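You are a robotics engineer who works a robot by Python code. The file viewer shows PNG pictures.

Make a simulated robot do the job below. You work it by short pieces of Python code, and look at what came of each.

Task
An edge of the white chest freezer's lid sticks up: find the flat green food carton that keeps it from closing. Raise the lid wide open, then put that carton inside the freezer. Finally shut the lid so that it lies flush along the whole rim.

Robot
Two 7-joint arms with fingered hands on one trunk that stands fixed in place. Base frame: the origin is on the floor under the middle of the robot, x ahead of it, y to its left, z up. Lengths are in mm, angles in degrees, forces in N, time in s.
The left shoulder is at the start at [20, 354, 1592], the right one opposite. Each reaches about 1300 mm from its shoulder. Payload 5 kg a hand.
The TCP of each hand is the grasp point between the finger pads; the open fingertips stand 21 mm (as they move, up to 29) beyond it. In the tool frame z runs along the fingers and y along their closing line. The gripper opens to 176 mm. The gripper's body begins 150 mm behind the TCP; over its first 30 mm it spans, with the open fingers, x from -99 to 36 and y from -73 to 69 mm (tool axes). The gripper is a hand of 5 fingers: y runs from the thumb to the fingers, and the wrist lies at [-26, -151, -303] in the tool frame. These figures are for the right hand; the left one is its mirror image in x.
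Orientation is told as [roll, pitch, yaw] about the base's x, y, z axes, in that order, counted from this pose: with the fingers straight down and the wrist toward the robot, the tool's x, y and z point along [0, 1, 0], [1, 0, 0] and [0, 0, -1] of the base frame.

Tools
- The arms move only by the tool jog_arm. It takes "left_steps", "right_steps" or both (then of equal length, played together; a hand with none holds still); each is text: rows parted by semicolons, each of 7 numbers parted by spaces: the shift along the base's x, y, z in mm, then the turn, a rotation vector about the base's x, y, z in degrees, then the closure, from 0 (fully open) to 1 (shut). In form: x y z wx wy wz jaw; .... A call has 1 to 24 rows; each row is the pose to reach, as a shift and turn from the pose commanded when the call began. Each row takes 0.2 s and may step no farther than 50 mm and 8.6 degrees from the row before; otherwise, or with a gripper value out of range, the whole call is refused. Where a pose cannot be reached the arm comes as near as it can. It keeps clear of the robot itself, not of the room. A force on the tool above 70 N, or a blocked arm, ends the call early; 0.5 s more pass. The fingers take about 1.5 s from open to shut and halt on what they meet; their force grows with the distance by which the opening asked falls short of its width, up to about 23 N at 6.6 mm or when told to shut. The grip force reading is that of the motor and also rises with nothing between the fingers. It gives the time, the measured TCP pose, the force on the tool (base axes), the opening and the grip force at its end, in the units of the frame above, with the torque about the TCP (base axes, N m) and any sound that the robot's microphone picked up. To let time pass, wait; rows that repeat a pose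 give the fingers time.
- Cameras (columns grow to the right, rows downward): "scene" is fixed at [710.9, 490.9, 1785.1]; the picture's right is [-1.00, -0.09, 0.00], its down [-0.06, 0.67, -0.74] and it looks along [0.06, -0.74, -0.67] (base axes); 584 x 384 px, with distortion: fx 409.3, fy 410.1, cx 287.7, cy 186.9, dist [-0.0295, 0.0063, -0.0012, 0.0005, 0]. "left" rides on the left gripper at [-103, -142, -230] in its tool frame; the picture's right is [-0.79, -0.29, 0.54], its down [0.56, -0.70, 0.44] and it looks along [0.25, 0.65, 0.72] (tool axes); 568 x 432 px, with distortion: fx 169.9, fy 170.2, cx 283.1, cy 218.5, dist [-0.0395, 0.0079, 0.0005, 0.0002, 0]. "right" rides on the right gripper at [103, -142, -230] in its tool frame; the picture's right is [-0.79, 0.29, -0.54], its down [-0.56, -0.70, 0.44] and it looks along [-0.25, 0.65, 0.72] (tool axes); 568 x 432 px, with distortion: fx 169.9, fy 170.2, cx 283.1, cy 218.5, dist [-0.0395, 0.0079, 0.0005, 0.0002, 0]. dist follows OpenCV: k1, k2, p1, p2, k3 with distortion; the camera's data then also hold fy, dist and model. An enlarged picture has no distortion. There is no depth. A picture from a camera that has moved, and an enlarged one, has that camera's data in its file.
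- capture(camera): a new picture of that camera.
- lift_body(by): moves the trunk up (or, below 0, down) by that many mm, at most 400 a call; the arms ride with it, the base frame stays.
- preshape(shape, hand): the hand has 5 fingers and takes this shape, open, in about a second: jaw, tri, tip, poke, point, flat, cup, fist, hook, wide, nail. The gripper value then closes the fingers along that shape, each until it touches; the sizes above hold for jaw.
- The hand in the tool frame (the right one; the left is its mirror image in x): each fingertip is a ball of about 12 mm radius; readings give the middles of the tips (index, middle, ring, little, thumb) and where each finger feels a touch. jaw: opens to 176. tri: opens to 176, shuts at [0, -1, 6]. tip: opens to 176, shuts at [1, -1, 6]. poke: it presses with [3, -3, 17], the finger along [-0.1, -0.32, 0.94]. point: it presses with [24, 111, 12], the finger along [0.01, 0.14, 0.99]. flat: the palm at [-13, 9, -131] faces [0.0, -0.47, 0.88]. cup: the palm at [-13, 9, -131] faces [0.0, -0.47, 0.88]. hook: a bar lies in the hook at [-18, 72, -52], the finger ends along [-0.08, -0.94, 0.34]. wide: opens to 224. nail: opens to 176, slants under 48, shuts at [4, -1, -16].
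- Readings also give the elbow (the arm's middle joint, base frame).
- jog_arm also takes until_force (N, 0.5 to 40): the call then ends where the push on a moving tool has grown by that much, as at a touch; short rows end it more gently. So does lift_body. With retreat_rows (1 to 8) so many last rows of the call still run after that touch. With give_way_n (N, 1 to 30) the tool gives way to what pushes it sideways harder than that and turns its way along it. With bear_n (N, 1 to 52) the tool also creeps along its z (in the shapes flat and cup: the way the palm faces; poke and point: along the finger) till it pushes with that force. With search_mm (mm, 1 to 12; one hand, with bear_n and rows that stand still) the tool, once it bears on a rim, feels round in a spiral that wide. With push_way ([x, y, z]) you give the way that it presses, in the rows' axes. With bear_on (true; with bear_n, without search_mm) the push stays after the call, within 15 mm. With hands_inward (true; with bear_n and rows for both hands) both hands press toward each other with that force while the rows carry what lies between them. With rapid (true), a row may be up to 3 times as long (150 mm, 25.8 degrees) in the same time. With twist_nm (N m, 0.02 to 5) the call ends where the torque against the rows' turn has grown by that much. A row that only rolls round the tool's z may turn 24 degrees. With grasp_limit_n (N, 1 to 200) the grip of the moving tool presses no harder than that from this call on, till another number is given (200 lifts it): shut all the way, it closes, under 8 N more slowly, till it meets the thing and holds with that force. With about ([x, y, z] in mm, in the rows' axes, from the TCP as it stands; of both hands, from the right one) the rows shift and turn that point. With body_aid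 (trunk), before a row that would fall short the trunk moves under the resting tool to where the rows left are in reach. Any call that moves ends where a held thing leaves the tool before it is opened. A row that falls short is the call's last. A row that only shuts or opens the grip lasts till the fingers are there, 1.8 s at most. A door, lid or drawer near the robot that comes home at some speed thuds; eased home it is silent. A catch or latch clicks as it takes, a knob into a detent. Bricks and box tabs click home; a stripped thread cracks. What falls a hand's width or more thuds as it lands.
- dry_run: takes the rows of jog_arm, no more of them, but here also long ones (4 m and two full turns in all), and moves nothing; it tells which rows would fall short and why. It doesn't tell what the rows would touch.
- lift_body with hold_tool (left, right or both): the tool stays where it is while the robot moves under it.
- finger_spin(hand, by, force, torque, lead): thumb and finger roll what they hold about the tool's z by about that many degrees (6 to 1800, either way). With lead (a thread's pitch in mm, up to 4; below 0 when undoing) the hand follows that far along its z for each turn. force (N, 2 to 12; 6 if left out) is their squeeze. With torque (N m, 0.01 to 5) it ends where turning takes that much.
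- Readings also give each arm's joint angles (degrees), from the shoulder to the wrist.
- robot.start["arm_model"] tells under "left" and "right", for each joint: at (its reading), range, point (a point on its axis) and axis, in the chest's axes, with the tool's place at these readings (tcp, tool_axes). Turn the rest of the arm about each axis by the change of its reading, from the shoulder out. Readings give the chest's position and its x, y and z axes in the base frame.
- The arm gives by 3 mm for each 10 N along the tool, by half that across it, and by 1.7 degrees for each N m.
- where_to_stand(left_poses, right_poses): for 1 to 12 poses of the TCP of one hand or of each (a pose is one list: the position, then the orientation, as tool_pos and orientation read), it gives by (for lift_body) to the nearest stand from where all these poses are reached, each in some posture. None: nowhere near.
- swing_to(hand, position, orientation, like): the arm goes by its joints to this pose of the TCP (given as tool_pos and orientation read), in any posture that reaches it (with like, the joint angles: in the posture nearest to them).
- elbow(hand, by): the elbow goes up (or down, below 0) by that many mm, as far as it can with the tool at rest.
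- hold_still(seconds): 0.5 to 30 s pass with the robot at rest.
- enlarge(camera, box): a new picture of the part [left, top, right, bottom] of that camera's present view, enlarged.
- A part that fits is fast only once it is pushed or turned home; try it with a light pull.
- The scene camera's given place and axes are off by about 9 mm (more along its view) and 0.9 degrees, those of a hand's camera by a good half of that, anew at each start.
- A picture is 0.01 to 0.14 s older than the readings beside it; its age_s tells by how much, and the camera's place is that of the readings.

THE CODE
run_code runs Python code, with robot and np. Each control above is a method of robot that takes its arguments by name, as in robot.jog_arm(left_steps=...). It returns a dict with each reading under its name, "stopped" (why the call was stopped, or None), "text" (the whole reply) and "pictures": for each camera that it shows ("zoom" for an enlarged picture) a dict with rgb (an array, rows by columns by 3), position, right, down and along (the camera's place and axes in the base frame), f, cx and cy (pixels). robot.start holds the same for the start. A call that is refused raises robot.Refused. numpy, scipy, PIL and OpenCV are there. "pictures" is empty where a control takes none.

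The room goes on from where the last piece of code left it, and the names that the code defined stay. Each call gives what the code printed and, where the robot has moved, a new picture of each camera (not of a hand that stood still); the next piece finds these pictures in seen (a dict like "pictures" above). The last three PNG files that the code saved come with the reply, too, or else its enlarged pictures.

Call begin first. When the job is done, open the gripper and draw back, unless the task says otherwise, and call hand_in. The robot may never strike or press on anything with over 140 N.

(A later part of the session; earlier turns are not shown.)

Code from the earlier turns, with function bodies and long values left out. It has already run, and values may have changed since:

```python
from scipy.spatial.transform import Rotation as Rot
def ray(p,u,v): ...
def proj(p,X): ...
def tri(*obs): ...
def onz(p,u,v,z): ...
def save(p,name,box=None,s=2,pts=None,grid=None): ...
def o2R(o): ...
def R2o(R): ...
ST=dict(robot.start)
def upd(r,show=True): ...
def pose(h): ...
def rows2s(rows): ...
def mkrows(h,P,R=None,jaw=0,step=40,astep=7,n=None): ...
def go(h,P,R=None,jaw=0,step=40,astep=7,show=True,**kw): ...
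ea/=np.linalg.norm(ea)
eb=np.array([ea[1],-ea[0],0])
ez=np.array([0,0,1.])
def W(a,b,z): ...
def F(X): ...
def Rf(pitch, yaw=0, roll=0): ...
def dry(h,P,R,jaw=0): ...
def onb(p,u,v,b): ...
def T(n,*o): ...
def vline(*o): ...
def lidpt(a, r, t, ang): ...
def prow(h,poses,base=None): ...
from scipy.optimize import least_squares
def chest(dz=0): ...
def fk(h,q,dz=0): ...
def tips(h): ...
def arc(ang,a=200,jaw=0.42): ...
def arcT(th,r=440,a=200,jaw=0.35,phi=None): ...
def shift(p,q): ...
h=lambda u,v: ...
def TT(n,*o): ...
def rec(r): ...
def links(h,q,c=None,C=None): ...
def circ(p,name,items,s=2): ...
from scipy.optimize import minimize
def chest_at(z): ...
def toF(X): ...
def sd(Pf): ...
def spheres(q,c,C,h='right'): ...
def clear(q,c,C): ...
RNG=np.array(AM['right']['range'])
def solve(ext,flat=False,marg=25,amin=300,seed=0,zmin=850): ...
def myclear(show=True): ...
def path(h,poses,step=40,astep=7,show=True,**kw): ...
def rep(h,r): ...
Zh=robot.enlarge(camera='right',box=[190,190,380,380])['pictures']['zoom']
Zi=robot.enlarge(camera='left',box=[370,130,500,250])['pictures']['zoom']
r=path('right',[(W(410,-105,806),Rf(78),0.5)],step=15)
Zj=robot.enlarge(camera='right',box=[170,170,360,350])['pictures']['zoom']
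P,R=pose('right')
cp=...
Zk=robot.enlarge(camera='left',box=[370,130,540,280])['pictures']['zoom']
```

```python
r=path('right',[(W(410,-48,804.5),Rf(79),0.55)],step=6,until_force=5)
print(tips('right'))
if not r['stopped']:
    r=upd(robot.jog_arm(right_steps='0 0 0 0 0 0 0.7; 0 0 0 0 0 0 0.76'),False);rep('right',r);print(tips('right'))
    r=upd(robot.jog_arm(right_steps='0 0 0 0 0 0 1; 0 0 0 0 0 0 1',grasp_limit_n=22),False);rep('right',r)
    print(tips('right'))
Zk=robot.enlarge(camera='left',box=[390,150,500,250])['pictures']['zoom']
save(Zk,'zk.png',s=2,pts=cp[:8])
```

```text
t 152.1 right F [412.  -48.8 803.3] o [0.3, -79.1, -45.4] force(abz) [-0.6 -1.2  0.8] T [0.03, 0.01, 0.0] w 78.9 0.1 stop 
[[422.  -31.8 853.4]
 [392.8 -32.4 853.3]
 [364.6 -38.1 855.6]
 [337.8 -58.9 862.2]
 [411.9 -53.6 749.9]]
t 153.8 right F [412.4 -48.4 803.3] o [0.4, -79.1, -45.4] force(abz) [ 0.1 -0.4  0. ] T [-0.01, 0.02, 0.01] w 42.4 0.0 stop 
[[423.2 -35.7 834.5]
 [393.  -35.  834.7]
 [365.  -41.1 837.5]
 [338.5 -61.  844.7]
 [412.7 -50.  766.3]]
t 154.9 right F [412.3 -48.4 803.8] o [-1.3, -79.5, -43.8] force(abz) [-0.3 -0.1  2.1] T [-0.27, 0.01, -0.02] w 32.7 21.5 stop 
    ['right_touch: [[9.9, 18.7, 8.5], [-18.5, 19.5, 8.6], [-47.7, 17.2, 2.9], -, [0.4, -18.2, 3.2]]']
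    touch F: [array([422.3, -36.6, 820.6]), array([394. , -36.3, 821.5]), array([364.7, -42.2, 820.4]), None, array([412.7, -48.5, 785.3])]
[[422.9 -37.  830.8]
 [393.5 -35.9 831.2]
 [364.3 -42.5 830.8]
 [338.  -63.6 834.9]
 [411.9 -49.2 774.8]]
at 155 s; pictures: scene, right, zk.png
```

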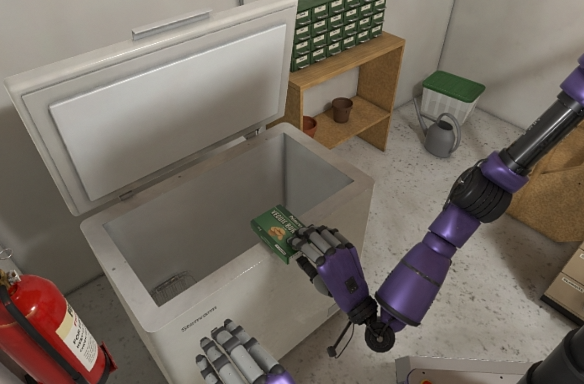

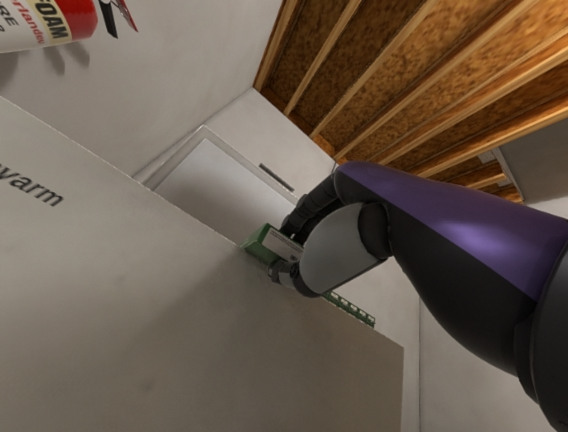

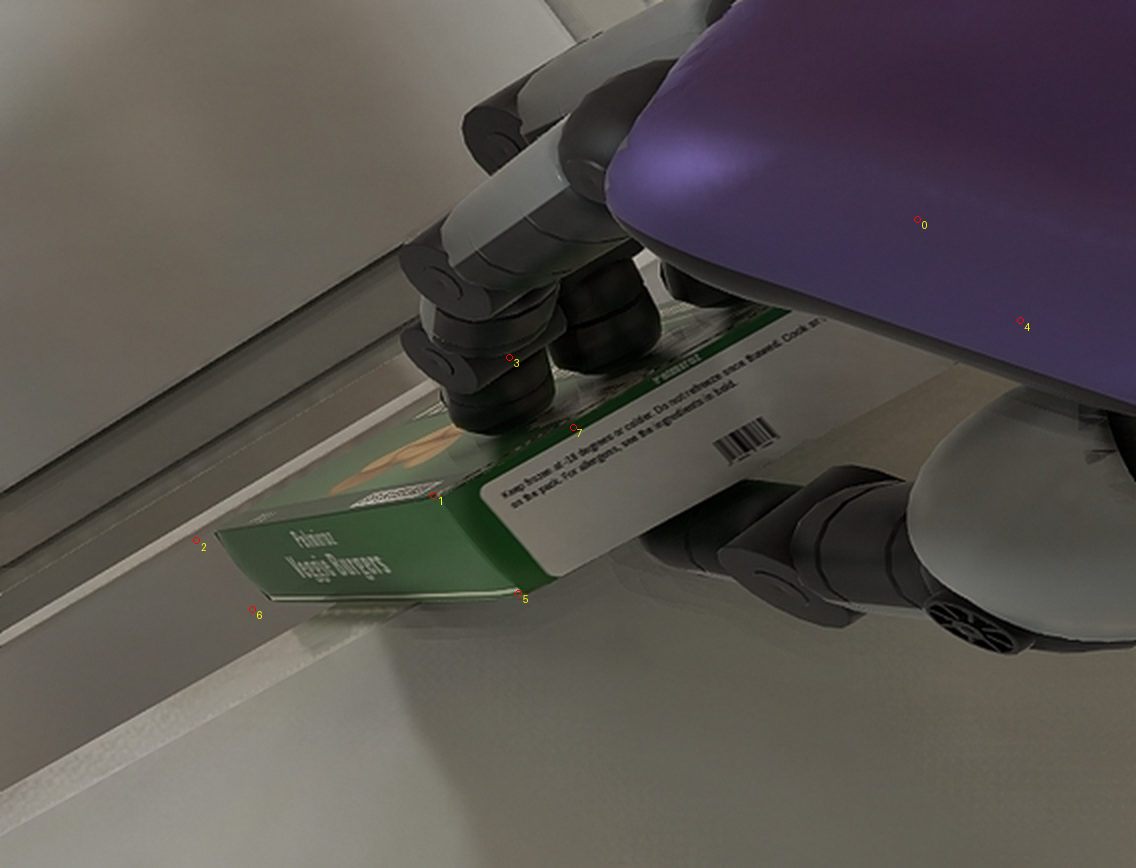

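```python
Pg,Rg=pose('right')
r=path('right',[(Pg+25*ez,Rg,1)],step=4)
r=upd(robot.hold_still(seconds=2.0),False);rep('right',r)
Zk=robot.enlarge(camera='left',box=[390,150,500,250])['pictures']['zoom']
cpt=[Rg.T@(X-Pg) for X in cp[:8]]
P,R=pose('right')
save(Zk,'zk.png',s=2,pts=[P+R@c for c in cpt])
```

```text
t 156.9 right F [410.7 -48.1 826.6] o [2.5, -79.2, -47.4] force(abz) [-0.6 -0.3 -4. ] T [0.18, 0.13, 0.01] w 31.8 22.1 stop 
    ['right_touch: [[10.9, 18.5, 7.1], [-19.2, 16.4, 7.0], [-46.8, 14.7, -0.1], -, [0.4, -17.4, 4.8]]']
    touch F: [array([421.5, -37.8, 843.5]), array([391.5, -38.1, 841.2]), array([363.8, -45.2, 840.7]), None, array([411.3, -46.7, 808.6])]
t 158.9 right F [411.5 -47.4 827.3] o [0.9, -79.0, -46.1] force(abz) [-0.9 -0.7 -2.9] T [0.2, 0.13, -0.03] w 31.3 22.0 stop 
    ['right_touch: [[11.2, 17.4, 6.8], [-19.4, 17.2, 6.5], [-47.1, 16.7, -0.6], -, [-0.1, -18.3, 4.4]]']
    touch F: [array([422.7, -37.4, 843.1]), array([392.1, -37.7, 842.9]), array([364.3, -44.7, 843.7]), None, array([411.4, -46.5, 808.5])]
at 159 s; pictures: scene, right, zk.png
```

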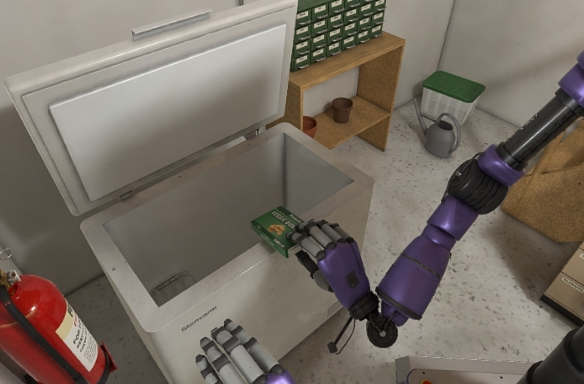

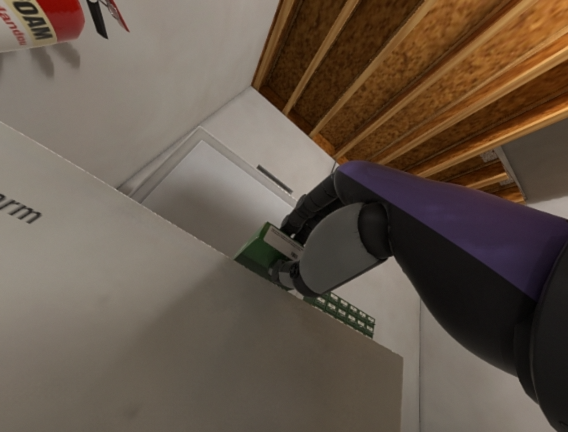

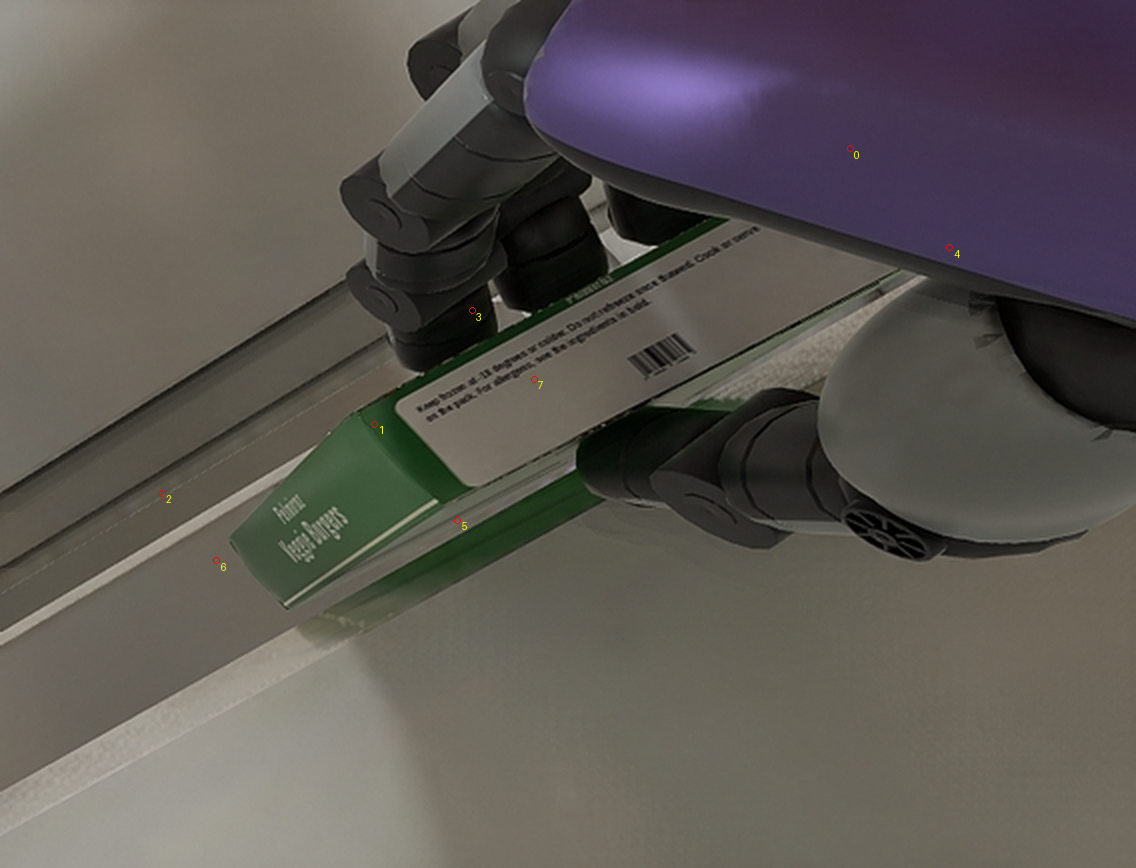

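```python
r=path('right',[(W(410,-40,870),Rf(78),1)],step=10)
if not r['stopped']:
    r=path('right',[(W(410,50,950),Rf(55,10),1),(W(400,170,1010),Rf(20,30),1),(W(400,210,1020),Rf(0,45),1)],step=20,astep=4);myclear()
Zl=robot.enlarge(camera='right',box=[180,190,360,370])['pictures']['zoom']
Zm=robot.enlarge(camera='scene',box=[190,70,370,250])['pictures']['zoom']
p=robot.capture(camera='left')['pictures']['left']
P,R=pose('right');c=proj(p,P+R@np.array([0,0,60.]));print(c)
Zn=robot.enlarge(camera='left',box=[int(c[0]-45),int(c[1]-45),int(c[0]+45),int(c[1]+45)])['pictures']['zoom']
cpt=[np.array([x,y,z]) for z in (-17,166) for x,y in ((-70,-16.5),(52,-16.5),(52,16.5),(-70,16.5))]
for Z,n in ((Zl,'zl'),(Zm,'zm'),(Zn,'zn')): save(Z,n+'.png',s=2,pts=[P+R@c for c in cpt])
```

```text
t 160.4 right F [409.2 -39.9 871. ] o [-0.9, -77.8, -44.4] force(abz) [ 0.1 -0.3 -3. ] T [0.26, 0.19, -0.02] w 31.2 21.7 stop 
    ['right_touch: [[10.7, 18.3, 6.5], [-19.4, 17.1, 6.1], [-47.1, 16.1, 0.2], -, [-0.3, -18.4, 3.9]]']
    touch F: [array([420. , -29.7, 887.5]), array([389.9, -30.3, 886.5]), array([362.2, -36.3, 886.9]), None, array([408.8, -40. , 852.2])]
t 166.3 right F [ 401.5  210.8 1020.5] o [0.0, -0.2, -0.5] force(abz) [-0.8 -0.2 -2.1] T [-0.09, -0.16, -0.03] w 29.2 21.8 stop 
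    ['right_touch: [[11.4, 18.1, 7.8], [-18.2, 16.5, 7.0], [-48.3, 15.3, -0.8], -, [-1.0, -17.7, 5.2]]']
    touch F: [array([ 422.4,  215.6, 1012.8]), array([ 400.2,  235.3, 1013.6]), array([ 378. ,  255.7, 1021.4]), None, array([ 388.3,  198.9, 1015.2])]
  clear forearm 208 elbow/upper 391 hand 112 fkerr [-2.9  1.3 -2.9] wrist [ 274.3  121.9 1323.5] elbow [-162.7  -64.8 1271.5] q [54.3, 44.4, -48.5, 82.9, 45.2, -66.4, 29.5]
[387.3 176.1]
at 166 s; pictures: scene, right, zl.png, zm.png, zn.png
```

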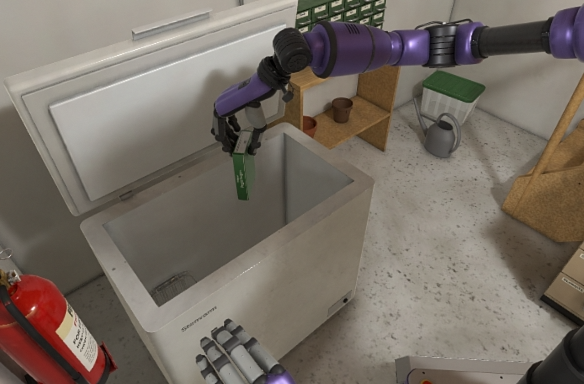

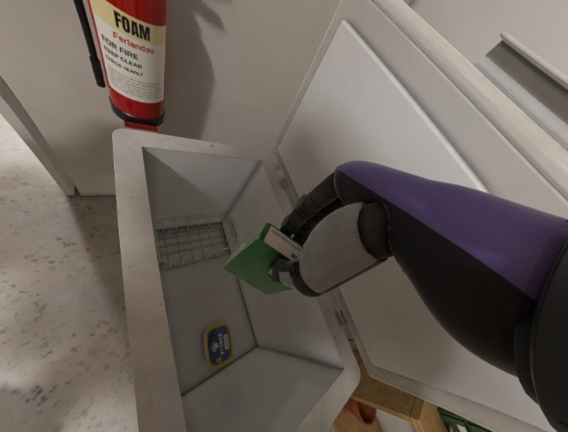

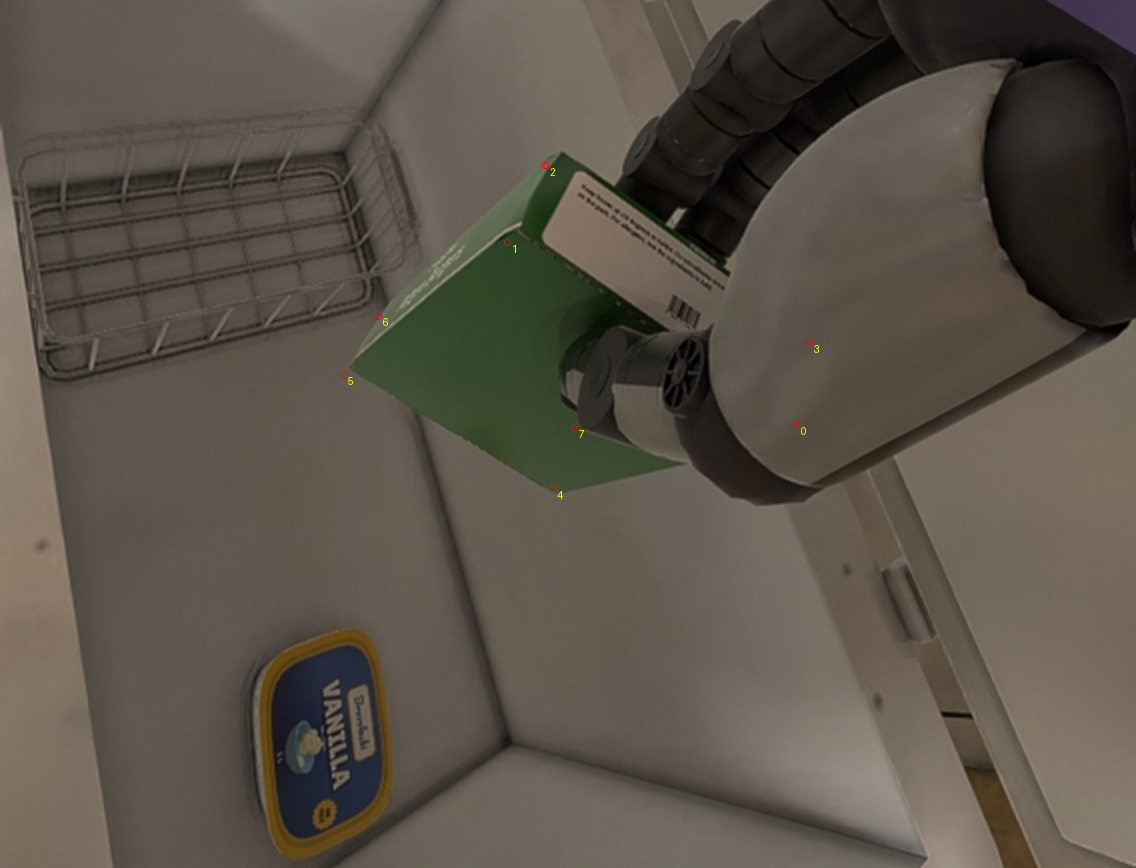

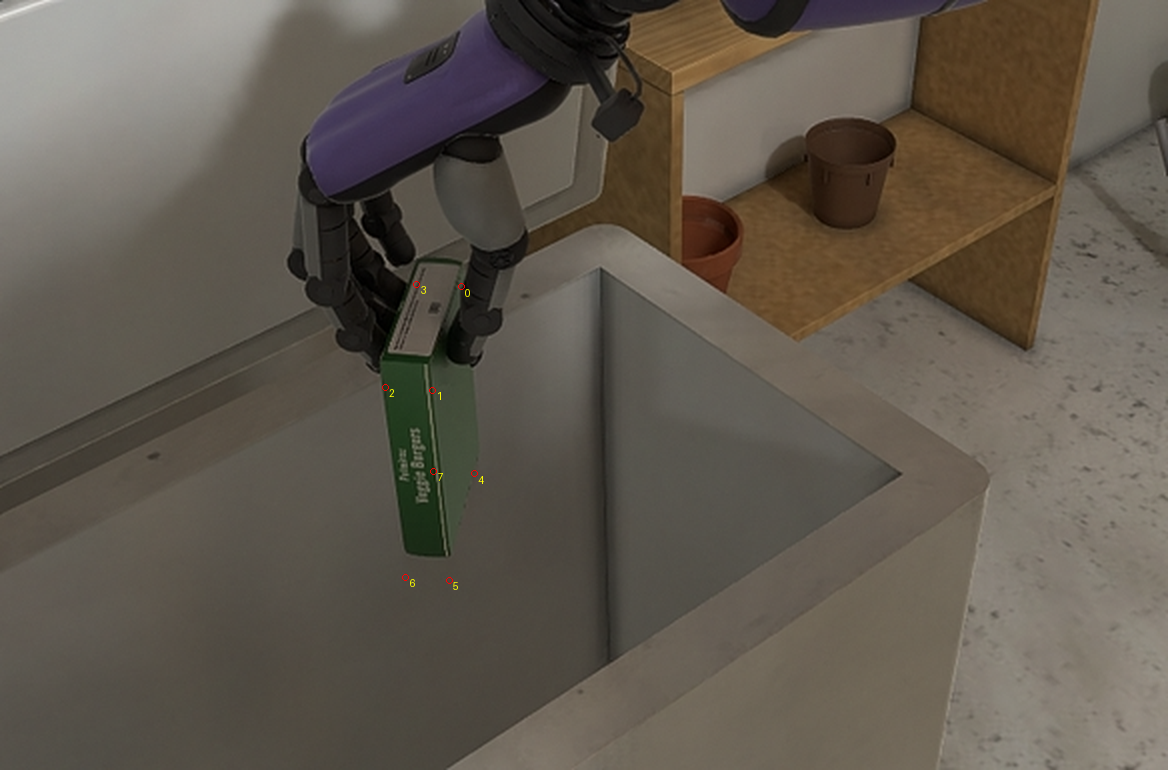

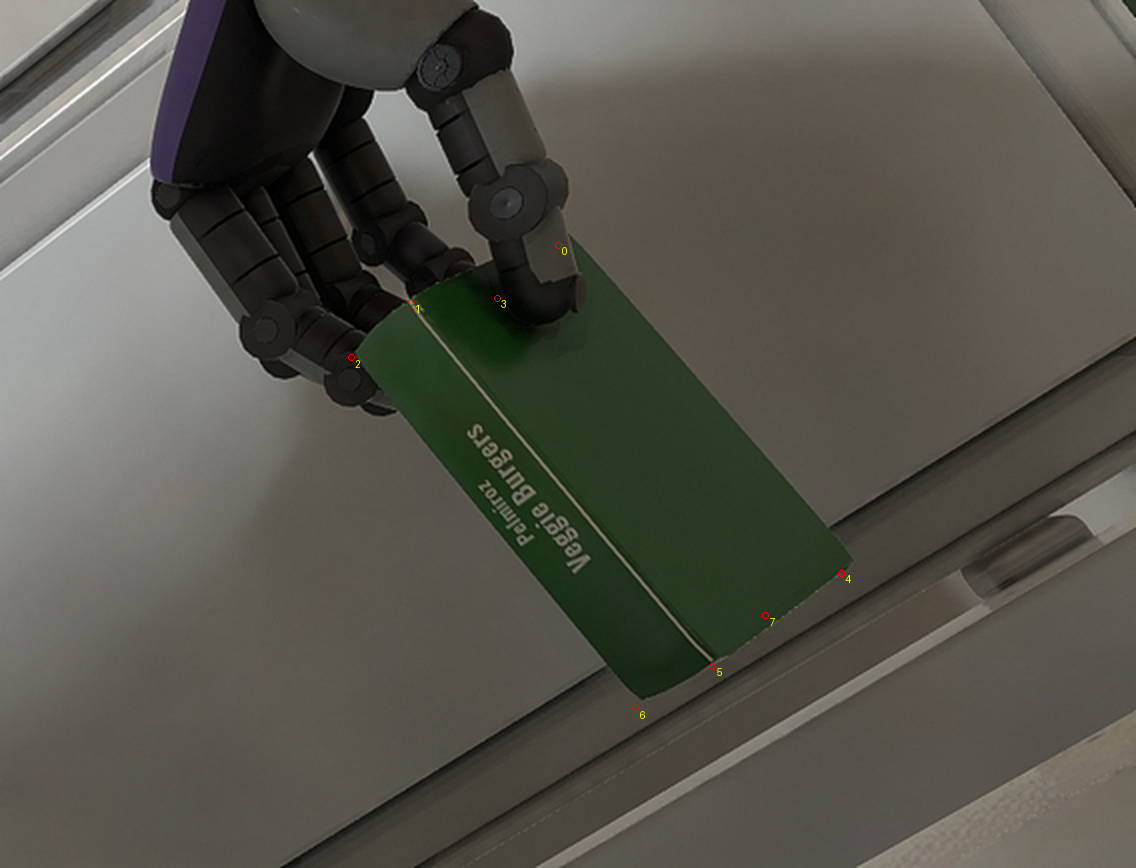

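```python
BOX=[((-12,-3,0),(885,55,787)),((-12,455,0),(885,530,800)),((-12,-3,0),(48,530,787)),((820,0,0),(885,530,787)),((0,0,0),(885,530,100)),((606,55,0),(830,460,260)),((80,200,0),(260,340,256))]
BLO=np.array([b[0] for b in BOX],float);BHI=np.array([b[1] for b in BOX],float)
OFF=np.array([15,0,-13.])
CC=np.array([[x,y,z] for z in (163,70) for x,y in ((-70,-16.5),(52,-16.5),(52,16.5),(-70,16.5))])
def solve2(cz,tilt=0,marg=25,seed=0,x00=None,n=3):
    rng=np.random.default_rng(seed);best=None;c,C=chest_at(cz)
    for it in range(n):
        x0=np.array([110,35,-125,65,-17,40,80.] if x00 is None else x00)+rng.normal(size=7)*[8,8,10,8,15,10,15]
        def obj(x):
            P,R,S,rr=spheres(x,c,C);return (P+R@[-9,0,163])[2]/10
        def con(x):
            P,R,S,rr=spheres(x,c,C)
            cc=list((sd(toF(S))-rr[:,None]-marg).min(1)/10)+[(S[11,2]-860)/10]
            cc+=list((sd(toF(P+CC@R.T))[:,[0,1,2,3,5,6]].min(1)-40)/10)
            return np.array(cc)
        def eq(x):
            P,R,S,rr=spheres(x,c,C);return np.array([R[2,0],R[2,1]+np.sin(np.radians(tilt))])*30
        s=minimize(obj,x0,method='SLSQP',constraints=[{'type':'ineq','fun':con},{'type':'eq','fun':eq}],bounds=[(a+6,b-6) for a,b in RNG],options=dict(maxiter=60))
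        if con(s.x).min()>-0.1 and abs(eq(s.x)).max()<0.2 and (best is None or s.fun<best.fun): best=s
    if best is None: print('none');return
    x=best.x;P,R,S,rr=spheres(x,c,C)
    print('chest',cz,'q',x,'TCP',F(P),'end',F(P+R@[-9,0,163]),'wrist',F(S[0]),'elbow',F(S[11]),'yaw',np.degrees(np.arctan2(R[:,1]@ea,R[:,1]@eb)).round())
    return x
SOL={cz:solve2(cz) for cz in (845,900,950,1000,1060,1120)}
```

```text
none
chest 900 q [ 120.    34.5 -141.    62.1   -8.8   45.7   81.4] TCP [450.7 149.1 323.6] end [455.8 156.6 160.6] wrist [340.9 255.7 626.3] elbow [ 29.8  34.9 904.3] yaw 124.0
chest 950 q [ 109.7   32.7 -141.    52.5   -4.1   47.8   78.7] TCP [430.6 177.1 333. ] end [435.2 184.9 170. ] wrist [314.  276.2 635.6] elbow [ 31.9  17.8 912.4] yaw 120.0
chest 1000 q [ 102.    32.2 -141.    48.5    0.4   39.6   86.3] TCP [426.5 209.9 347.9] end [428.8 218.6 184.9] wrist [287.4 273.6 650.5] elbow [ 23.4   3.8 934.3] yaw 105.0
chest 1060 q [  55.3   63.9 -136.4   75.9 -148.8   40.8    4. ] TCP [-437.4   30.9   88.6] end [-441.9   23.1  -74.4] wrist [-319.2  -66.2  391.2] elbow [-324.6  -71.5  860. ] yaw -60.0
none
at 166 s; pictures: none, as the robot has not moved
```

```python
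def wrist_ik(q4,Rd,c,C,sign):
    best=None
    for s5 in (-120,0,120):
      for s7 in (-120,0,120):
        f=lambda x:Rot.from_matrix(links('right',list(q4)+list(x),c,C)[1]@Rd.T).as_rotvec()
        s=least_squares(f,[s5,sign*45,s7])
        x=(s.x+180)%360-180
        if s.cost<1e-8 and x[1]*sign>0: return x
c,C=chest_at(900);q=SOL[900]
for yaw in (20,40,55,70,90,110,124,140,160):
    x=wrist_ik(q[:4],Rf(0,yaw),c,C,-1);qq=list(q[:4])+list(x)
    P,R,S,rr=spheres(qq,c,C);cl=sd(toF(S))-rr[:,None]
    print(yaw,x,F(P),'hand clear',cl[16:].min(1),'carton',sd(toF(P+CC@R.T))[:,[0,1,2,3,5,6]].min().round())
```

```text
20 [ 73.  -30.7  77.9] [417.2 388.3 323.6] hand clear [106.7  49.8 -11.6 -50.3  88.1 129.7] carton 27.0
40 [ 85.2 -19.8  50.8] [457.9 354.3 323.6] hand clear [115.6  67.3  16.4 -15.7 111.7  89.3] carton 43.0
55 [110.9 -14.9  14.2] [479.5 320.6 323.6] hand clear [125.4  86.8  47.4  23.3 133.8  64.8] carton 68.0
70 [144.6 -16.2 -30.4] [491.6 282.5 323.7] hand clear [137.2 110.1  84.6  70.4 158.   47.2] carton 81.0
90 [166.9 -25.4 -67.4] [491.7 229.4 323.7] hand clear [154.6 144.6 139.6  82.1 139.4  36.4] carton 98.0
110 [171.9 -37.1 -87.7] [473.7 179.5 323.7] hand clear [138.1 111.   85.5  78.8 110.   41.2] carton 70.0
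124 [171.2 -45.5 -98.4] [451.3 149.6 323.7] hand clear [127.1  89.1  50.6  33.7  93.2  53.6] carton 42.0
140 [ 168.3  -54.9 -109.3] [417.8 123.3 323.7] hand clear [116.7  68.3  17.4  -9.5  79.3  75.9] carton 22.0
160 [ 162.3  -65.7 -122.3] [367.9 105.  323.7] hand clear [107.9  50.9 -10.5 -46.4  71.4 113.3] carton 17.0
at 166 s; pictures: none, as the robot has not moved
```

```python
def myclear(show=True):
    global OFF
    c,C=chest();OFF=np.zeros(3);P,R,S,rr=spheres(ST['right_joint angles'],c,C)
    OFF=np.array(ST['right_tool_pos'])-P
    P,R,S,rr=spheres(ST['right_joint angles'],c,C);cl=sd(toF(S))-rr[:,None]
    if show: print('  clear forearm %.0f (sphere %d, box %d) elbow/upper %.0f hand %.0f'%(cl[:11].min(),*np.unravel_index(cl[:11].argmin(),cl[:11].shape),cl[11:16].min(),cl[16:].min()),'off',OFF,'wrist',F(S[0]),'elbow',F(ST['right_elbow']),'q',ST['right_joint angles'],'chest',c,round(np.degrees(np.arcsin(-C[2,0])),1))
    return cl
Rd=Rf(0,58)
r=path('right',[(W(430,240,985),Rd,1)],step=15,astep=4);myclear()
r=upd(robot.elbow(hand='right',by=150),False);rep('right',r);myclear()
r=upd(robot.elbow(hand='right',by=150),False);rep('right',r);myclear()
```

```text
t 167.5 right F [430.4 240.7 981.9] o [0.3, 0.7, 12.5] force(abz) [-0.  -0.4 -1.5] T [-0.05, -0.14, -0.09] w 29.2 22.1 stop 
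    ['right_touch: [[10.6, 18.0, 6.9], [-18.0, 17.2, 7.6], [-47.7, 16.4, 0.2], -, [-1.1, -17.9, 5.1]]']
    touch F: [array([451.3, 241.2, 974.8]), array([435.4, 265. , 974. ]), array([418.9, 289.8, 981.2]), None, array([414.7, 232. , 977. ])]
  clear forearm 157 (sphere 0, box 7) elbow/upper 396 hand 99 off [ 16.6  -1.4 -14.9] wrist [ 287.4  182.3 1283.8] elbow [-118.9  -62.8 1270.7] q [56.6, 39.7, -48.8, 68.5, 56.1, -58.9, 6.2] chest [  22.6    0.8 1471.6] 1.2
t 169.8 right F [430.4 240.7 982.3] o [0.2, 0.1, 12.5] force(abz) [-0.4  0.4 -3.6] T [0.06, -0.03, 0.02] w 29.2 21.7 stop 
    ['right_touch: [[10.4, 17.3, 6.2], [-17.6, 17.9, 6.9], [-46.9, 15.7, -1.0], -, [-0.9, -18.0, 4.9]]']
    touch F: [array([450.6, 241.1, 976.1]), array([436.2, 265.1, 975.3]), array([418.7, 288.8, 983.1]), None, array([414.7, 231.9, 977.4])]
  clear forearm 158 (sphere 0, box 7) elbow/upper 326 hand 99 off [ 16.5   0.3 -15.7] wrist [ 285.3  181.1 1282.9] elbow [-125.8  -22.6 1422.7] q [83.4, 45.6, -100.0, 68.8, 79.9, -37.6, 17.6] chest [  22.4   -0.6 1474.1] 1.2
t 171.9 right F [429.7 240.8 983.5] o [0.3, 0.3, 12.6] force(abz) [ 0.1  0.4 -4.6] T [0.06, -0.04, -0.02] w 29.2 21.3 stop 
    ['right_touch: [[11.6, 17.9, 6.6], [-18.1, 16.7, 7.1], [-46.5, 16.0, 0.0], -, [0.7, -18.1, 5.7]]', 'right hand out of reach, approached as far as the arm can: row 1']
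    touch F: [array([451.1, 240.4, 976.9]), array([434.3, 265. , 976.2]), array([418.6, 288.7, 983.2]), None, array([414.8, 230.6, 977.9])]
  clear forearm 157 (sphere 0, box 7) elbow/upper 316 hand 99 off [ 15.6  -0.4 -14. ] wrist [ 285.1  181.8 1284.5] elbow [ -44.7  -38.7 1555.6] q [106.3, 34.1, -147.2, 69.0, 119.4, -16.0, 8.8] chest [  23.3   -0.5 1468.3] 1.2
at 172 s; pictures: scene, right
```

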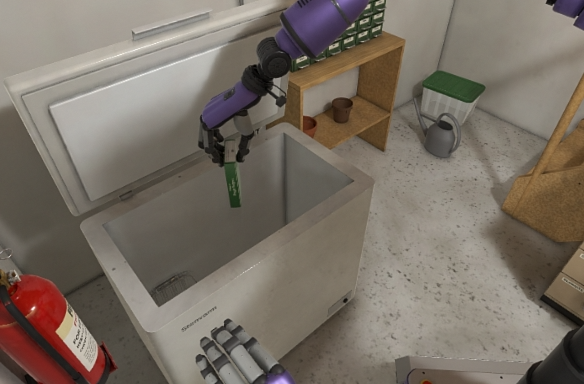

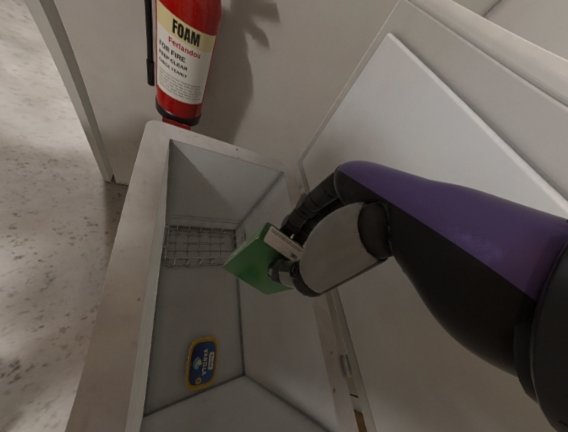

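```python
for by in (-120,-120):
    r=upd(robot.lift_body(by=by,hold_tool='left'),False);rep('right',r);cl=myclear();print('   left',F(ST['left_tool_pos']),F(ST['left_elbow']))
    if r['stopped'] or cl.min()<70: break
```

```text
t 174.4 right F [430.5 239.3 864.3] o [0.1, 0.5, 12.7] force(abz) [ 0.1 -0.8 -3.3] T [-0.02, 0.0, -0.02] w 29.4 22.1 stop 
    ['right_touch: [[10.9, 18.3, 7.0], [-17.8, 16.4, 6.9], [-47.5, 15.5, -0.4], -, [0.0, -17.7, 5.6]]']
    touch F: [array([451.8, 239.7, 857.2]), array([434.9, 263.1, 857.2]), array([418.5, 287.8, 864.5]), None, array([415.5, 229.9, 858.9])]
  clear forearm 181 (sphere 0, box 7) elbow/upper 365 hand 123 off [ 15.1   0.1 -15.3] wrist [ 287.4  180.7 1166.1] elbow [-133.1  -28.2 1246.2] q [74.3, 46.1, -81.2, 69.6, 71.2, -45.9, 14.7] chest [  27.7    1.3 1353. ] 2.4
   left [ 758.8 -281.1  906.1] [  662.4 -1074.9   970.4]
t 176.9 right F [428.5 239.6 744.6] o [0.1, 0.5, 12.7] force(abz) [ 0.2  0.2 -3.5] T [0.03, 0.04, -0.02] w 29.4 22.2 stop 
    ['right_touch: [[10.7, 17.6, 7.1], [-18.4, 17.6, 6.3], [-47.3, 15.5, -0.4], -, [-0.1, -18.3, 5.7]]']
    touch F: [array([449. , 239.8, 737.4]), array([433.6, 264.4, 738.1]), array([416.6, 287.9, 744.8]), None, array([412.8, 229.9, 739.1])]
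  clear forearm 154 (sphere 9, box 2) elbow/upper 186 hand 106 off [ 15.6  -0.5 -13.8] wrist [ 285.3  181.2 1046.4] elbow [-121.5  -58.1 1015.8] q [57.7, 40.3, -45.0, 72.0, 54.1, -60.9, 6.5] chest [  36.8   -0.3 1231.1] 5.2
   left [ 758.5 -281.4  906.3] [  726.1 -1086.5   905.7]
at 177 s; pictures: scene, right
```

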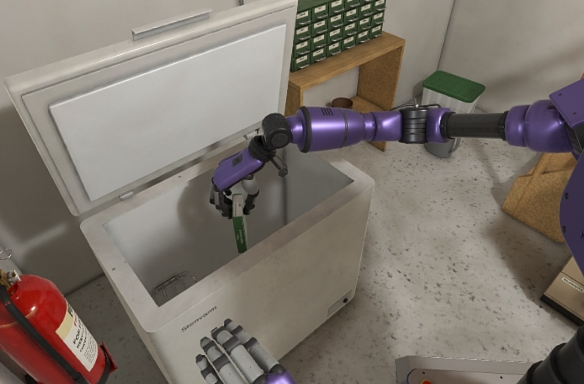

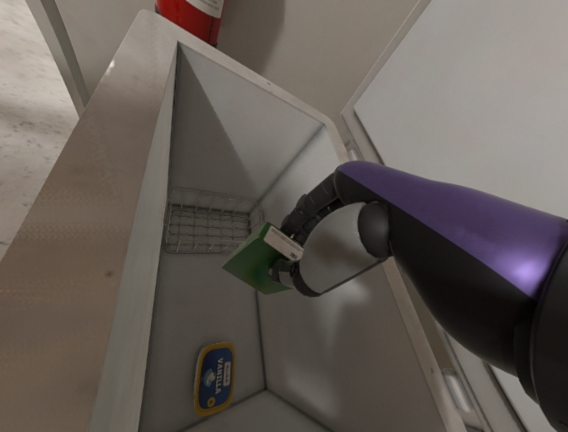

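```python
def q(): print('     q',ST['right_joint angles'],'elbow',F(ST['right_elbow']),'tcp',F(ST['right_tool_pos']),'chest',ST['chest position'],'t',ST['time'])
r=upd(robot.elbow(hand='right',by=330),False);print('elbow up');q()
r=upd(robot.hold_still(seconds=1.0),False);print('hold');q()
r=upd(robot.jog_arm(right_steps='0 0 0 0 0 0 1; 0 0 0 0 0 0 1; 0 0 0 0 0 0 1'),False);print('3 zero rows');q()
r=upd(robot.jog_arm(right_steps='0 0 -10 0 0 0 1'),False);print('1 row 10 mm');q()
r=upd(robot.jog_arm(right_steps='0 0 2 0 0 0 1; 0 0 4 0 0 0 1; 0 0 6 0 0 0 1; 0 0 8 0 0 0 1; 0 0 10 0 0 0 1'),False);print('5 rows 2 mm');q()
r=upd(robot.lift_body(by=-30),False);print('lift plain');q()
myclear();
```

```text
elbow up
     q [112.4, 34.8, -149.0, 72.3, 116.7, -14.8, 12.3] elbow [ -44.1  -28.2 1327. ] tcp [430.9 239.3 746. ] chest [37.8, 0.2, 1227.3] t 180.8
hold
     q [112.3, 34.7, -149.1, 72.2, 116.6, -15.0, 12.4] elbow [ -39.6  -29.9 1328.7] tcp [430.4 240.2 743.9] chest [38.1, -0.3, 1227.2] t 181.8
3 zero rows
     q [112.3, 34.7, -149.1, 72.2, 116.6, -15.0, 12.4] elbow [ -39.6  -29.9 1328.7] tcp [430.3 240.1 743.9] chest [38.1, -0.3, 1227.2] t 182.6
1 row 10 mm
     q [110.9, 34.8, -148.3, 71.3, 116.5, -14.9, 11.8] elbow [ -42.5  -26.8 1320. ] tcp [427.9 241.4 731.6] chest [38.1, -0.1, 1227.1] t 183.3
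5 rows 2 mm
     q [109.4, 38.3, -141.2, 72.4, 105.6, -19.5, 17.7] elbow [ -64.8  -18.2 1304.6] tcp [426.9 237.4 742.6] chest [37.9, 1.4, 1225.8] t 184.9
lift plain
     q [75.3, 47.7, -77.2, 73.7, 66.6, -49.2, 16.6] elbow [-138.   -17.5 1077.2] tcp [422.2 237.5 699.9] chest [43.4, -0.2, 1195.7] t 185.9
  clear forearm 173 (sphere 5, box 2) elbow/upper 244 hand 109 off [ 15.5   0.6 -15.8] wrist [ 288.4  176.5 1005.5] elbow [-138.   -17.5 1077.2] q [75.3, 47.7, -77.2, 73.7, 66.6, -49.2, 16.6] chest [  43.4   -0.2 1195.7] 6.4
at 186 s; pictures: scene, right, left
```

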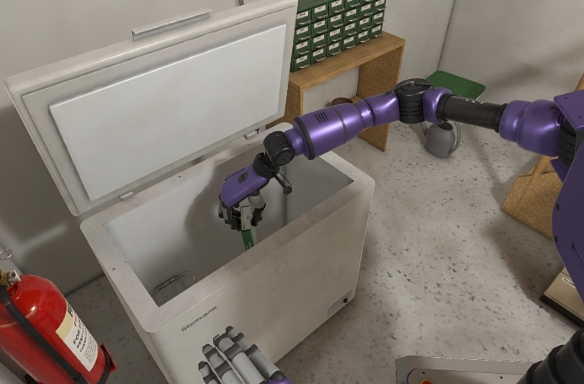

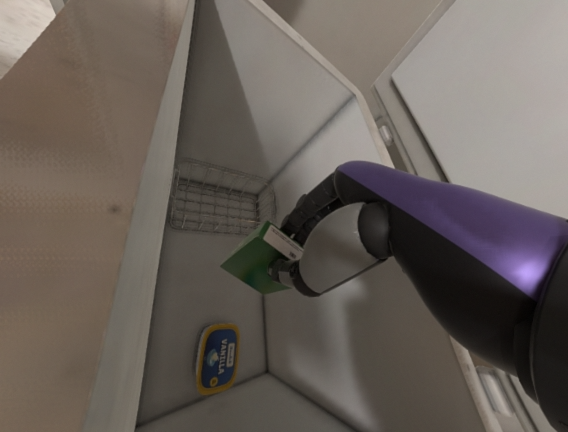

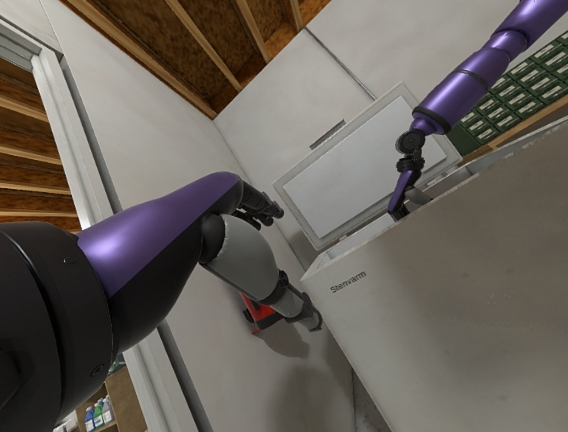

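```python
r=path('right',[(W(420,220,1070),Rd,1)],step=35);myclear()
for i in range(3):
    r=upd(robot.elbow(hand='right',by=150),False);myclear()
    r=upd(robot.lift_body(by=-85,hold_tool='both'),False);rep('right',r);cl=myclear();print('   left',F(ST['left_tool_pos']),F(ST['left_elbow']),ST['trunk travel left (down, up)'])
    if r['stopped'] or cl.min()<90: break
```

```text
t 188.8 right F [ 426.2  221.7 1081.4] o [1.5, -1.1, 12.5] force(abz) [ 0.4 -0.2 -5.2] T [0.04, 0.08, 0.0] w 29.3 21.5 stop 
    ['right_touch: [[10.5, 18.5, 7.6], [-17.3, 16.8, 7.5], [-47.8, 15.8, 0.0], -, [-0.3, -18.0, 5.3]]']
    touch F: [array([ 447.6,  222.5, 1074.4]), array([ 431.4,  245.2, 1073.8]), array([ 414.1,  270.5, 1080.5]), None, array([ 410.9,  212.3, 1075.7])]
  clear forearm 157 (sphere 0, box 7) elbow/upper 348 hand 98 off [ 22.4  -0.3 -14.7] wrist [ 273.5  163.9 1378.6] elbow [-137.1   -3.8 1214.7] q [96.8, 48.7, -67.8, 77.4, 76.5, -75.0, 15.3] chest [  41.     1.1 1195.6] 6.4
  clear forearm 158 (sphere 0, box 7) elbow/upper 348 hand 98 off [ 21.8  -0.5 -17. ] wrist [ 272.7  162.5 1379. ] elbow [-161.4  -38.  1368.5] q [127.0, 47.8, -117.7, 77.8, 102.0, -52.9, 15.9] chest [  41.4    0.  1198.7] 6.3
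t 193.1 right F [ 427.6  221.7 1082.6] o [1.4, -1.3, 12.4] force(abz) [-0.1  0.5 -3.1] T [0.01, 0.0, 0.0] w 29.9 22.2 stop 
    ['right_touch: [[10.7, 19.0, 6.6], [-19.7, 16.4, 6.3], [-47.1, 15.7, -0.1], -, [0.0, -17.2, 4.7]]']
    touch F: [array([ 449.6,  222.7, 1076.7]), array([ 431.1,  247. , 1076.2]), array([ 415.7,  269.9, 1081.9]), None, array([ 413.2,  212.4, 1077.5])]
  clear forearm 157 (sphere 0, box 7) elbow/upper 360 hand 98 off [ 23.7  -0.2 -16.5] wrist [ 273.2  163.3 1378.8] elbow [-152.6  -37.4 1314.8] q [134.9, 47.0, -115.4, 75.4, 104.7, -59.6, 14.1] chest [  55.1    0.4 1115.2] 9.8
   left [ 759.6 -280.1  875. ] [  774.6 -1083.9   835.5] [-272.0, 529.0]
  clear forearm 156 (sphere 0, box 7) elbow/upper 398 hand 97 off [ 22.5  -1.6 -17.5] wrist [ 271.2  164.1 1378.1] elbow [-129.9  -96.7 1413.4] q [150.5, 37.0, -146.8, 75.3, 131.0, -45.2, 4.4] chest [  56.1    0.7 1113.1] 9.9
t 196.7 right F [ 426.4  222.2 1082.6] o [1.3, -1.4, 12.5] force(abz) [-0.1  0.4 -2.7] T [0.03, 0.07, -0.01] w 30.2 21.9 stop 
    ['right_touch: [[11.2, 18.9, 6.7], [-19.1, 16.8, 5.8], [-46.9, 15.8, -0.2], -, [-0.4, -17.0, 5.2]]']
    touch F: [array([ 448.5,  222.7, 1076.6]), array([ 430.6,  247.2, 1076.8]), array([ 414.8,  270.3, 1082.1]), None, array([ 411.9,  213.4, 1077. ])]
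  clear forearm 158 (sphere 0, box 7) elbow/upper 415 hand 98 off [ 23.   -1.1 -18. ] wrist [ 271.8  162.8 1378.5] elbow [-125.3  -98.6 1351.3] q [159.3, 36.0, -145.1, 71.9, 133.0, -52.5, 3.1] chest [  75.2    0.  1029.5] 14.5
   left [ 759.  -280.2  874.9] [  813.  -1075.9   793.1] [-187.0, 614.0]
  clear forearm 158 (sphere 0, box 7) elbow/upper 421 hand 98 off [ 22.4  -0.2 -17.1] wrist [ 271.6  162.  1380.1] elbow [-122.9 -107.8 1358.7] q [160.4, 35.1, -147.1, 71.7, 135.4, -51.9, 1.9] chest [  76.1    0.5 1026.7] 14.7
t 199.6 right F [ 427.   222.1 1082.4] o [1.4, -1.4, 12.5] force(abz) [ 0.7  0.4 -2.6] T [0.04, 0.07, 0.01] w 30.1 21.5 stop 
    ['right_touch: [[10.7, 19.2, 6.2], [-18.5, 16.2, 7.5], [-47.1, 15.4, 0.3], -, [-0.5, -18.2, 5.0]]']
    touch F: [array([ 449.2,  223.2, 1076.9]), array([ 431.1,  246.3, 1074.8]), array([ 415. ,  270.2, 1081.3]), None, array([ 411.5,  212.8, 1076.9])]
  clear forearm 157 (sphere 0, box 7) elbow/upper 398 hand 98 off [ 22.2  -0.6 -19. ] wrist [ 273.1  163.  1378.7] elbow [-107.  -109.9 1290.2] q [169.1, 33.7, -144.5, 66.4, 136.8, -60.2, 0.6] chest [100.5   0.  942.9] 20.5
   left [ 758.7 -282.3  875.6] [  857.8 -1056.8   754.8] [-102.0, 699.0]
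at 200 s; pictures: scene, right
```

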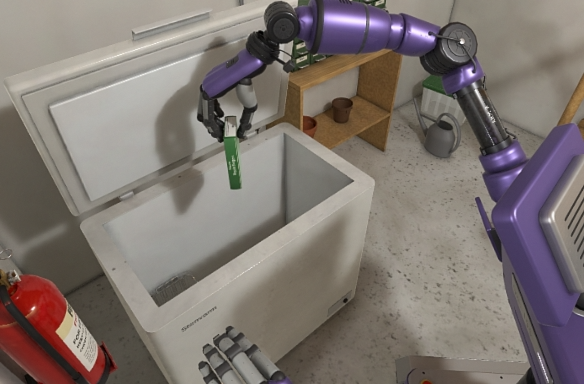

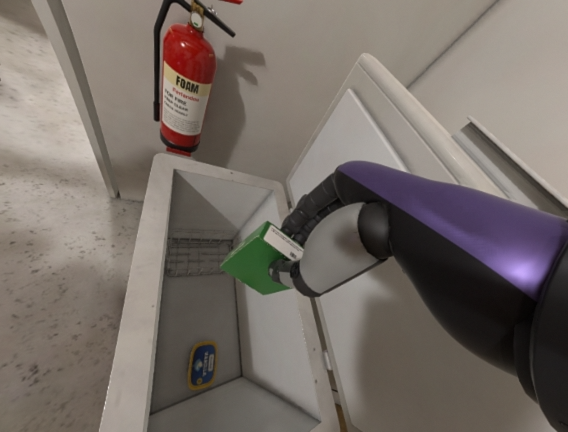

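```python
zz=np.array([1198,1115.2,1029.5,942.9]);px=np.polyfit(zz,[41.4,55.1,75.2,100.5],2);pp=np.polyfit(zz,[6.35,9.8,14.5,20.5],2)
def chest_at(z): return np.array([np.polyval(px,z),0,z]),Rot.from_rotvec([0,np.polyval(pp,z),0],degrees=True).as_matrix()
OFF=np.array([18,0,-16.])
def best(cz,tz,Rd,x0=None,q3min=-145,cC=None):
    c,C=chest_at(cz) if cC is None else cC
    x0=np.array([120,34,-141,62,125,-15,0,1.]) if x0 is None else np.append(x0,1)
    def con(x):
        P,R,S,rr=spheres(x[:7],c,C)
        cl=(sd(toF(S))-rr[:,None]).min(1)
        return np.concatenate([cl[:16]/10-x[7],cl[16:]/10-4,sd(toF(P+CC@R.T))[:,[0,1,2,3,5,6]].min(1)/10-4])
    def eq(x):
        P,R,S,rr=spheres(x[:7],c,C);return np.append(Rot.from_matrix(R@Rd.T).as_rotvec()*30,(P[2]-tz)/10)
    B=[(a+4,b-4) for a,b in RNG]+[(-20,20)];B[2]=(q3min,0)
    s=minimize(lambda x:-x[7],x0,method='SLSQP',constraints=[{'type':'ineq','fun':con},{'type':'eq','fun':eq}],bounds=B,options=dict(maxiter=100))
    x=s.x;P,R,S,rr=spheres(x[:7],c,C);cl=(sd(toF(S))-rr[:,None])
    print('chest %.0f'%c[2],'tz',tz,'clear %.0f'%(x[7]*10),s.success,'q',x[:7],'TCP',F(P),'wrist',F(S[0]),'elbow',F(S[11]),'front/right',cl[:16,0].min().round(),cl[:16,2].min().round())
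    return x[:7],P
for cz in (943,910,880,850):
    for tz in (340,315):
        best(cz,tz,Rf(0,60))
```

```text
chest 943 tz 340 clear 30 True q [ 114.4   34.8 -145.    62.2  134.4  -11.5  -11.6] TCP [450.5 306.5 340. ] wrist [306.9 253.8 642.6] elbow [ 16.8  27.1 941.6] front/right 30.0 30.0
chest 943 tz 315 clear 22 True q [ 111.9   33.8 -145.    59.9  140.2  -10.5  -17.1] TCP [449.9 306.5 315. ] wrist [306.2 253.9 617.6] elbow [ 24.9  25.  923.3] front/right 22.0 22.0
chest 910 tz 340 clear 33 True q [ 120.4   35.3 -145.    65.4  125.4  -12.7   -2.2] TCP [467.6 306.5 340. ] wrist [324.  253.8 642.6] elbow [ 19.4  35.4 933.1] front/right 33.0 33.0
chest 910 tz 315 clear 26 True q [ 117.9   34.1 -145.    63.1  129.5  -11.6   -6. ] TCP [470.2 306.5 315. ] wrist [326.6 253.8 617.6] elbow [ 30.1  33.7 915.1] front/right 26.0 26.0
chest 880 tz 340 clear 36 True q [ 125.7   35.3 -145.    67.7  120.   -14.2    3.9] TCP [486.6 306.5 340. ] wrist [343.  253.8 642.6] elbow [ 25.6  41.7 923.9] front/right 36.0 36.0
chest 880 tz 315 clear 29 True q [ 123.4   34.6 -145.    66.   122.   -12.8    1.9] TCP [486.4 306.5 315. ] wrist [342.8 253.8 617.6] elbow [ 33.3  41.4 907.4] front/right 29.0 29.0
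chest 850 tz 340 clear 37 True q [ 131.3   35.6 -145.    70.2  115.8  -15.8    8.8] TCP [502.6 306.5 340. ] wrist [358.9 253.8 642.6] elbow [ 29.6  48.2 914.6] front/right 37.0 37.0
chest 850 tz 315 clear 30 True q [ 128.9   34.5 -145.    68.2  117.3  -14.4    7.5] TCP [506.7 306.5 315. ] wrist [363.  253.8 617.6] elbow [ 41.   47.8 898.1] front/right 30.0 30.0
at 200 s; pictures: none, as the robot has not moved
```

```python
Rd=Rf(0,62)
r=path('right',[(W(465,275,820),Rd,1)],step=35);myclear()
r=upd(robot.lift_body(by=-60,hold_tool='both'),False);rep('right',r);myclear();print('   left',F(ST['left_tool_pos']),F(ST['left_elbow']),ST['trunk travel left (down, up)'])
def eup(by=60):
    if ST['right_joint angles'][2]>-143:
        r=upd(robot.elbow(hand='right',by=by),False);myclear()
eup()
r=path('right',[(W(480,300,620),Rd,1)],step=35);cl=myclear()
eup()
Zl=robot.enlarge(camera='right',box=[180,190,360,370])['pictures']['zoom']
P,R=pose('right');save(Zl,'zl.png',s=2,pts=[P+R@c for c in cpt])
```

```text
t 201.7 right F [464.8 275.3 820.9] o [0.3, -0.1, 16.8] force(abz) [-0.9 -0.1 -2.7] T [0.03, -0.06, -0.04] w 29.9 22.5 stop 
    ['right_touch: [[9.6, 20.1, 6.6], [-18.6, 17.6, 6.0], [-46.7, 16.0, 0.0], -, [-0.4, -17.1, 4.5]]']
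    touch F: [array([487.1, 276.2, 814.4]), array([471.7, 300. , 814.8]), array([457.1, 324.1, 820.7]), None, array([449.5, 267.7, 816.4])]
  clear forearm 145 (sphere 0, box 7) elbow/upper 268 hand 97 off [ 20.5  -1.4 -23.2] wrist [ 315.2  226.  1121.2] elbow [-104.4    6.5 1120.4] q [142.6, 45.6, -121.4, 73.2, 109.6, -52.6, 5.9] chest [ 99.9   0.2 941.3] 20.7
t 203.3 right F [464.6 275.3 822.2] o [0.0, -0.1, 16.6] force(abz) [-0.6 -0.4 -3.5] T [0.01, -0.01, -0.01] w 29.9 22.2 stop 
    ['right_touch: [[10.2, 19.6, 6.6], [-19.1, 17.5, 6.3], [-47.1, 16.0, -1.1], -, [-0.7, -17.3, 5.1]]']
    touch F: [array([486.8, 275.6, 815.6]), array([471.1, 300.4, 815.9]), array([456.6, 324.4, 823.3]), None, array([449.1, 267.8, 817.1])]
  clear forearm 146 (sphere 0, box 7) elbow/upper 228 hand 98 off [ 20.2  -0.3 -21.8] wrist [ 315.6  224.3 1122.5] elbow [-100.5    7.2 1080.6] q [150.6, 46.1, -119.4, 73.4, 109.5, -57.5, 6.3] chest [117.5  -0.1 883.2] 25.3
   left [ 759.4 -281.5  875.5] [  884.9 -1041.7   730.4] [-42.0, 759.0]
  clear forearm 145 (sphere 0, box 7) elbow/upper 276 hand 96 off [ 19.3   0.3 -21.7] wrist [ 316.5  225.3 1120.9] elbow [ -87.8  -28.2 1142.3] q [161.1, 40.0, -140.0, 73.4, 126.3, -48.8, 0.1] chest [120.4  -0.3 880.2] 25.6
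t 206.7 right F [479.7 300.1 612.7] o [-0.1, 0.1, 16.7] force(abz) [ 1.1 -0.3 -7.5] T [0.12, -0.03, 0.01] w 30.6 22.2 stop 
    ['right_touch: [[10.2, 19.0, 7.0], [-19.0, 17.0, 6.2], [-47.1, 14.9, 0.5], -, [-0.9, -16.8, 5.1]]']
    touch F: [array([501.3, 300. , 605.6]), array([485.8, 324.8, 606.5]), array([470.8, 348.7, 612.3]), None, array([464.4, 293. , 607.6])]
  clear forearm 114 (sphere 6, box 2) elbow/upper 157 hand 48 off [ 16.5   0.8 -24.2] wrist [332.  248.3 913.5] elbow [ -82.1   35.8 1004.3] q [139.1, 46.6, -124.8, 75.6, 105.0, -41.3, 8.0] chest [120.    0.3 881.8] 25.6
  clear forearm 152 (sphere 3, box 0) elbow/upper 210 hand 48 off [ 17.7   0.1 -23.1] wrist [332.3 249.4 919.7] elbow [ -51.8    9.5 1074.6] q [148.8, 39.7, -144.4, 75.4, 124.0, -32.1, 0.5] chest [119.   -0.2 880.6] 25.5
at 208 s; pictures: scene, right, zl.png
```

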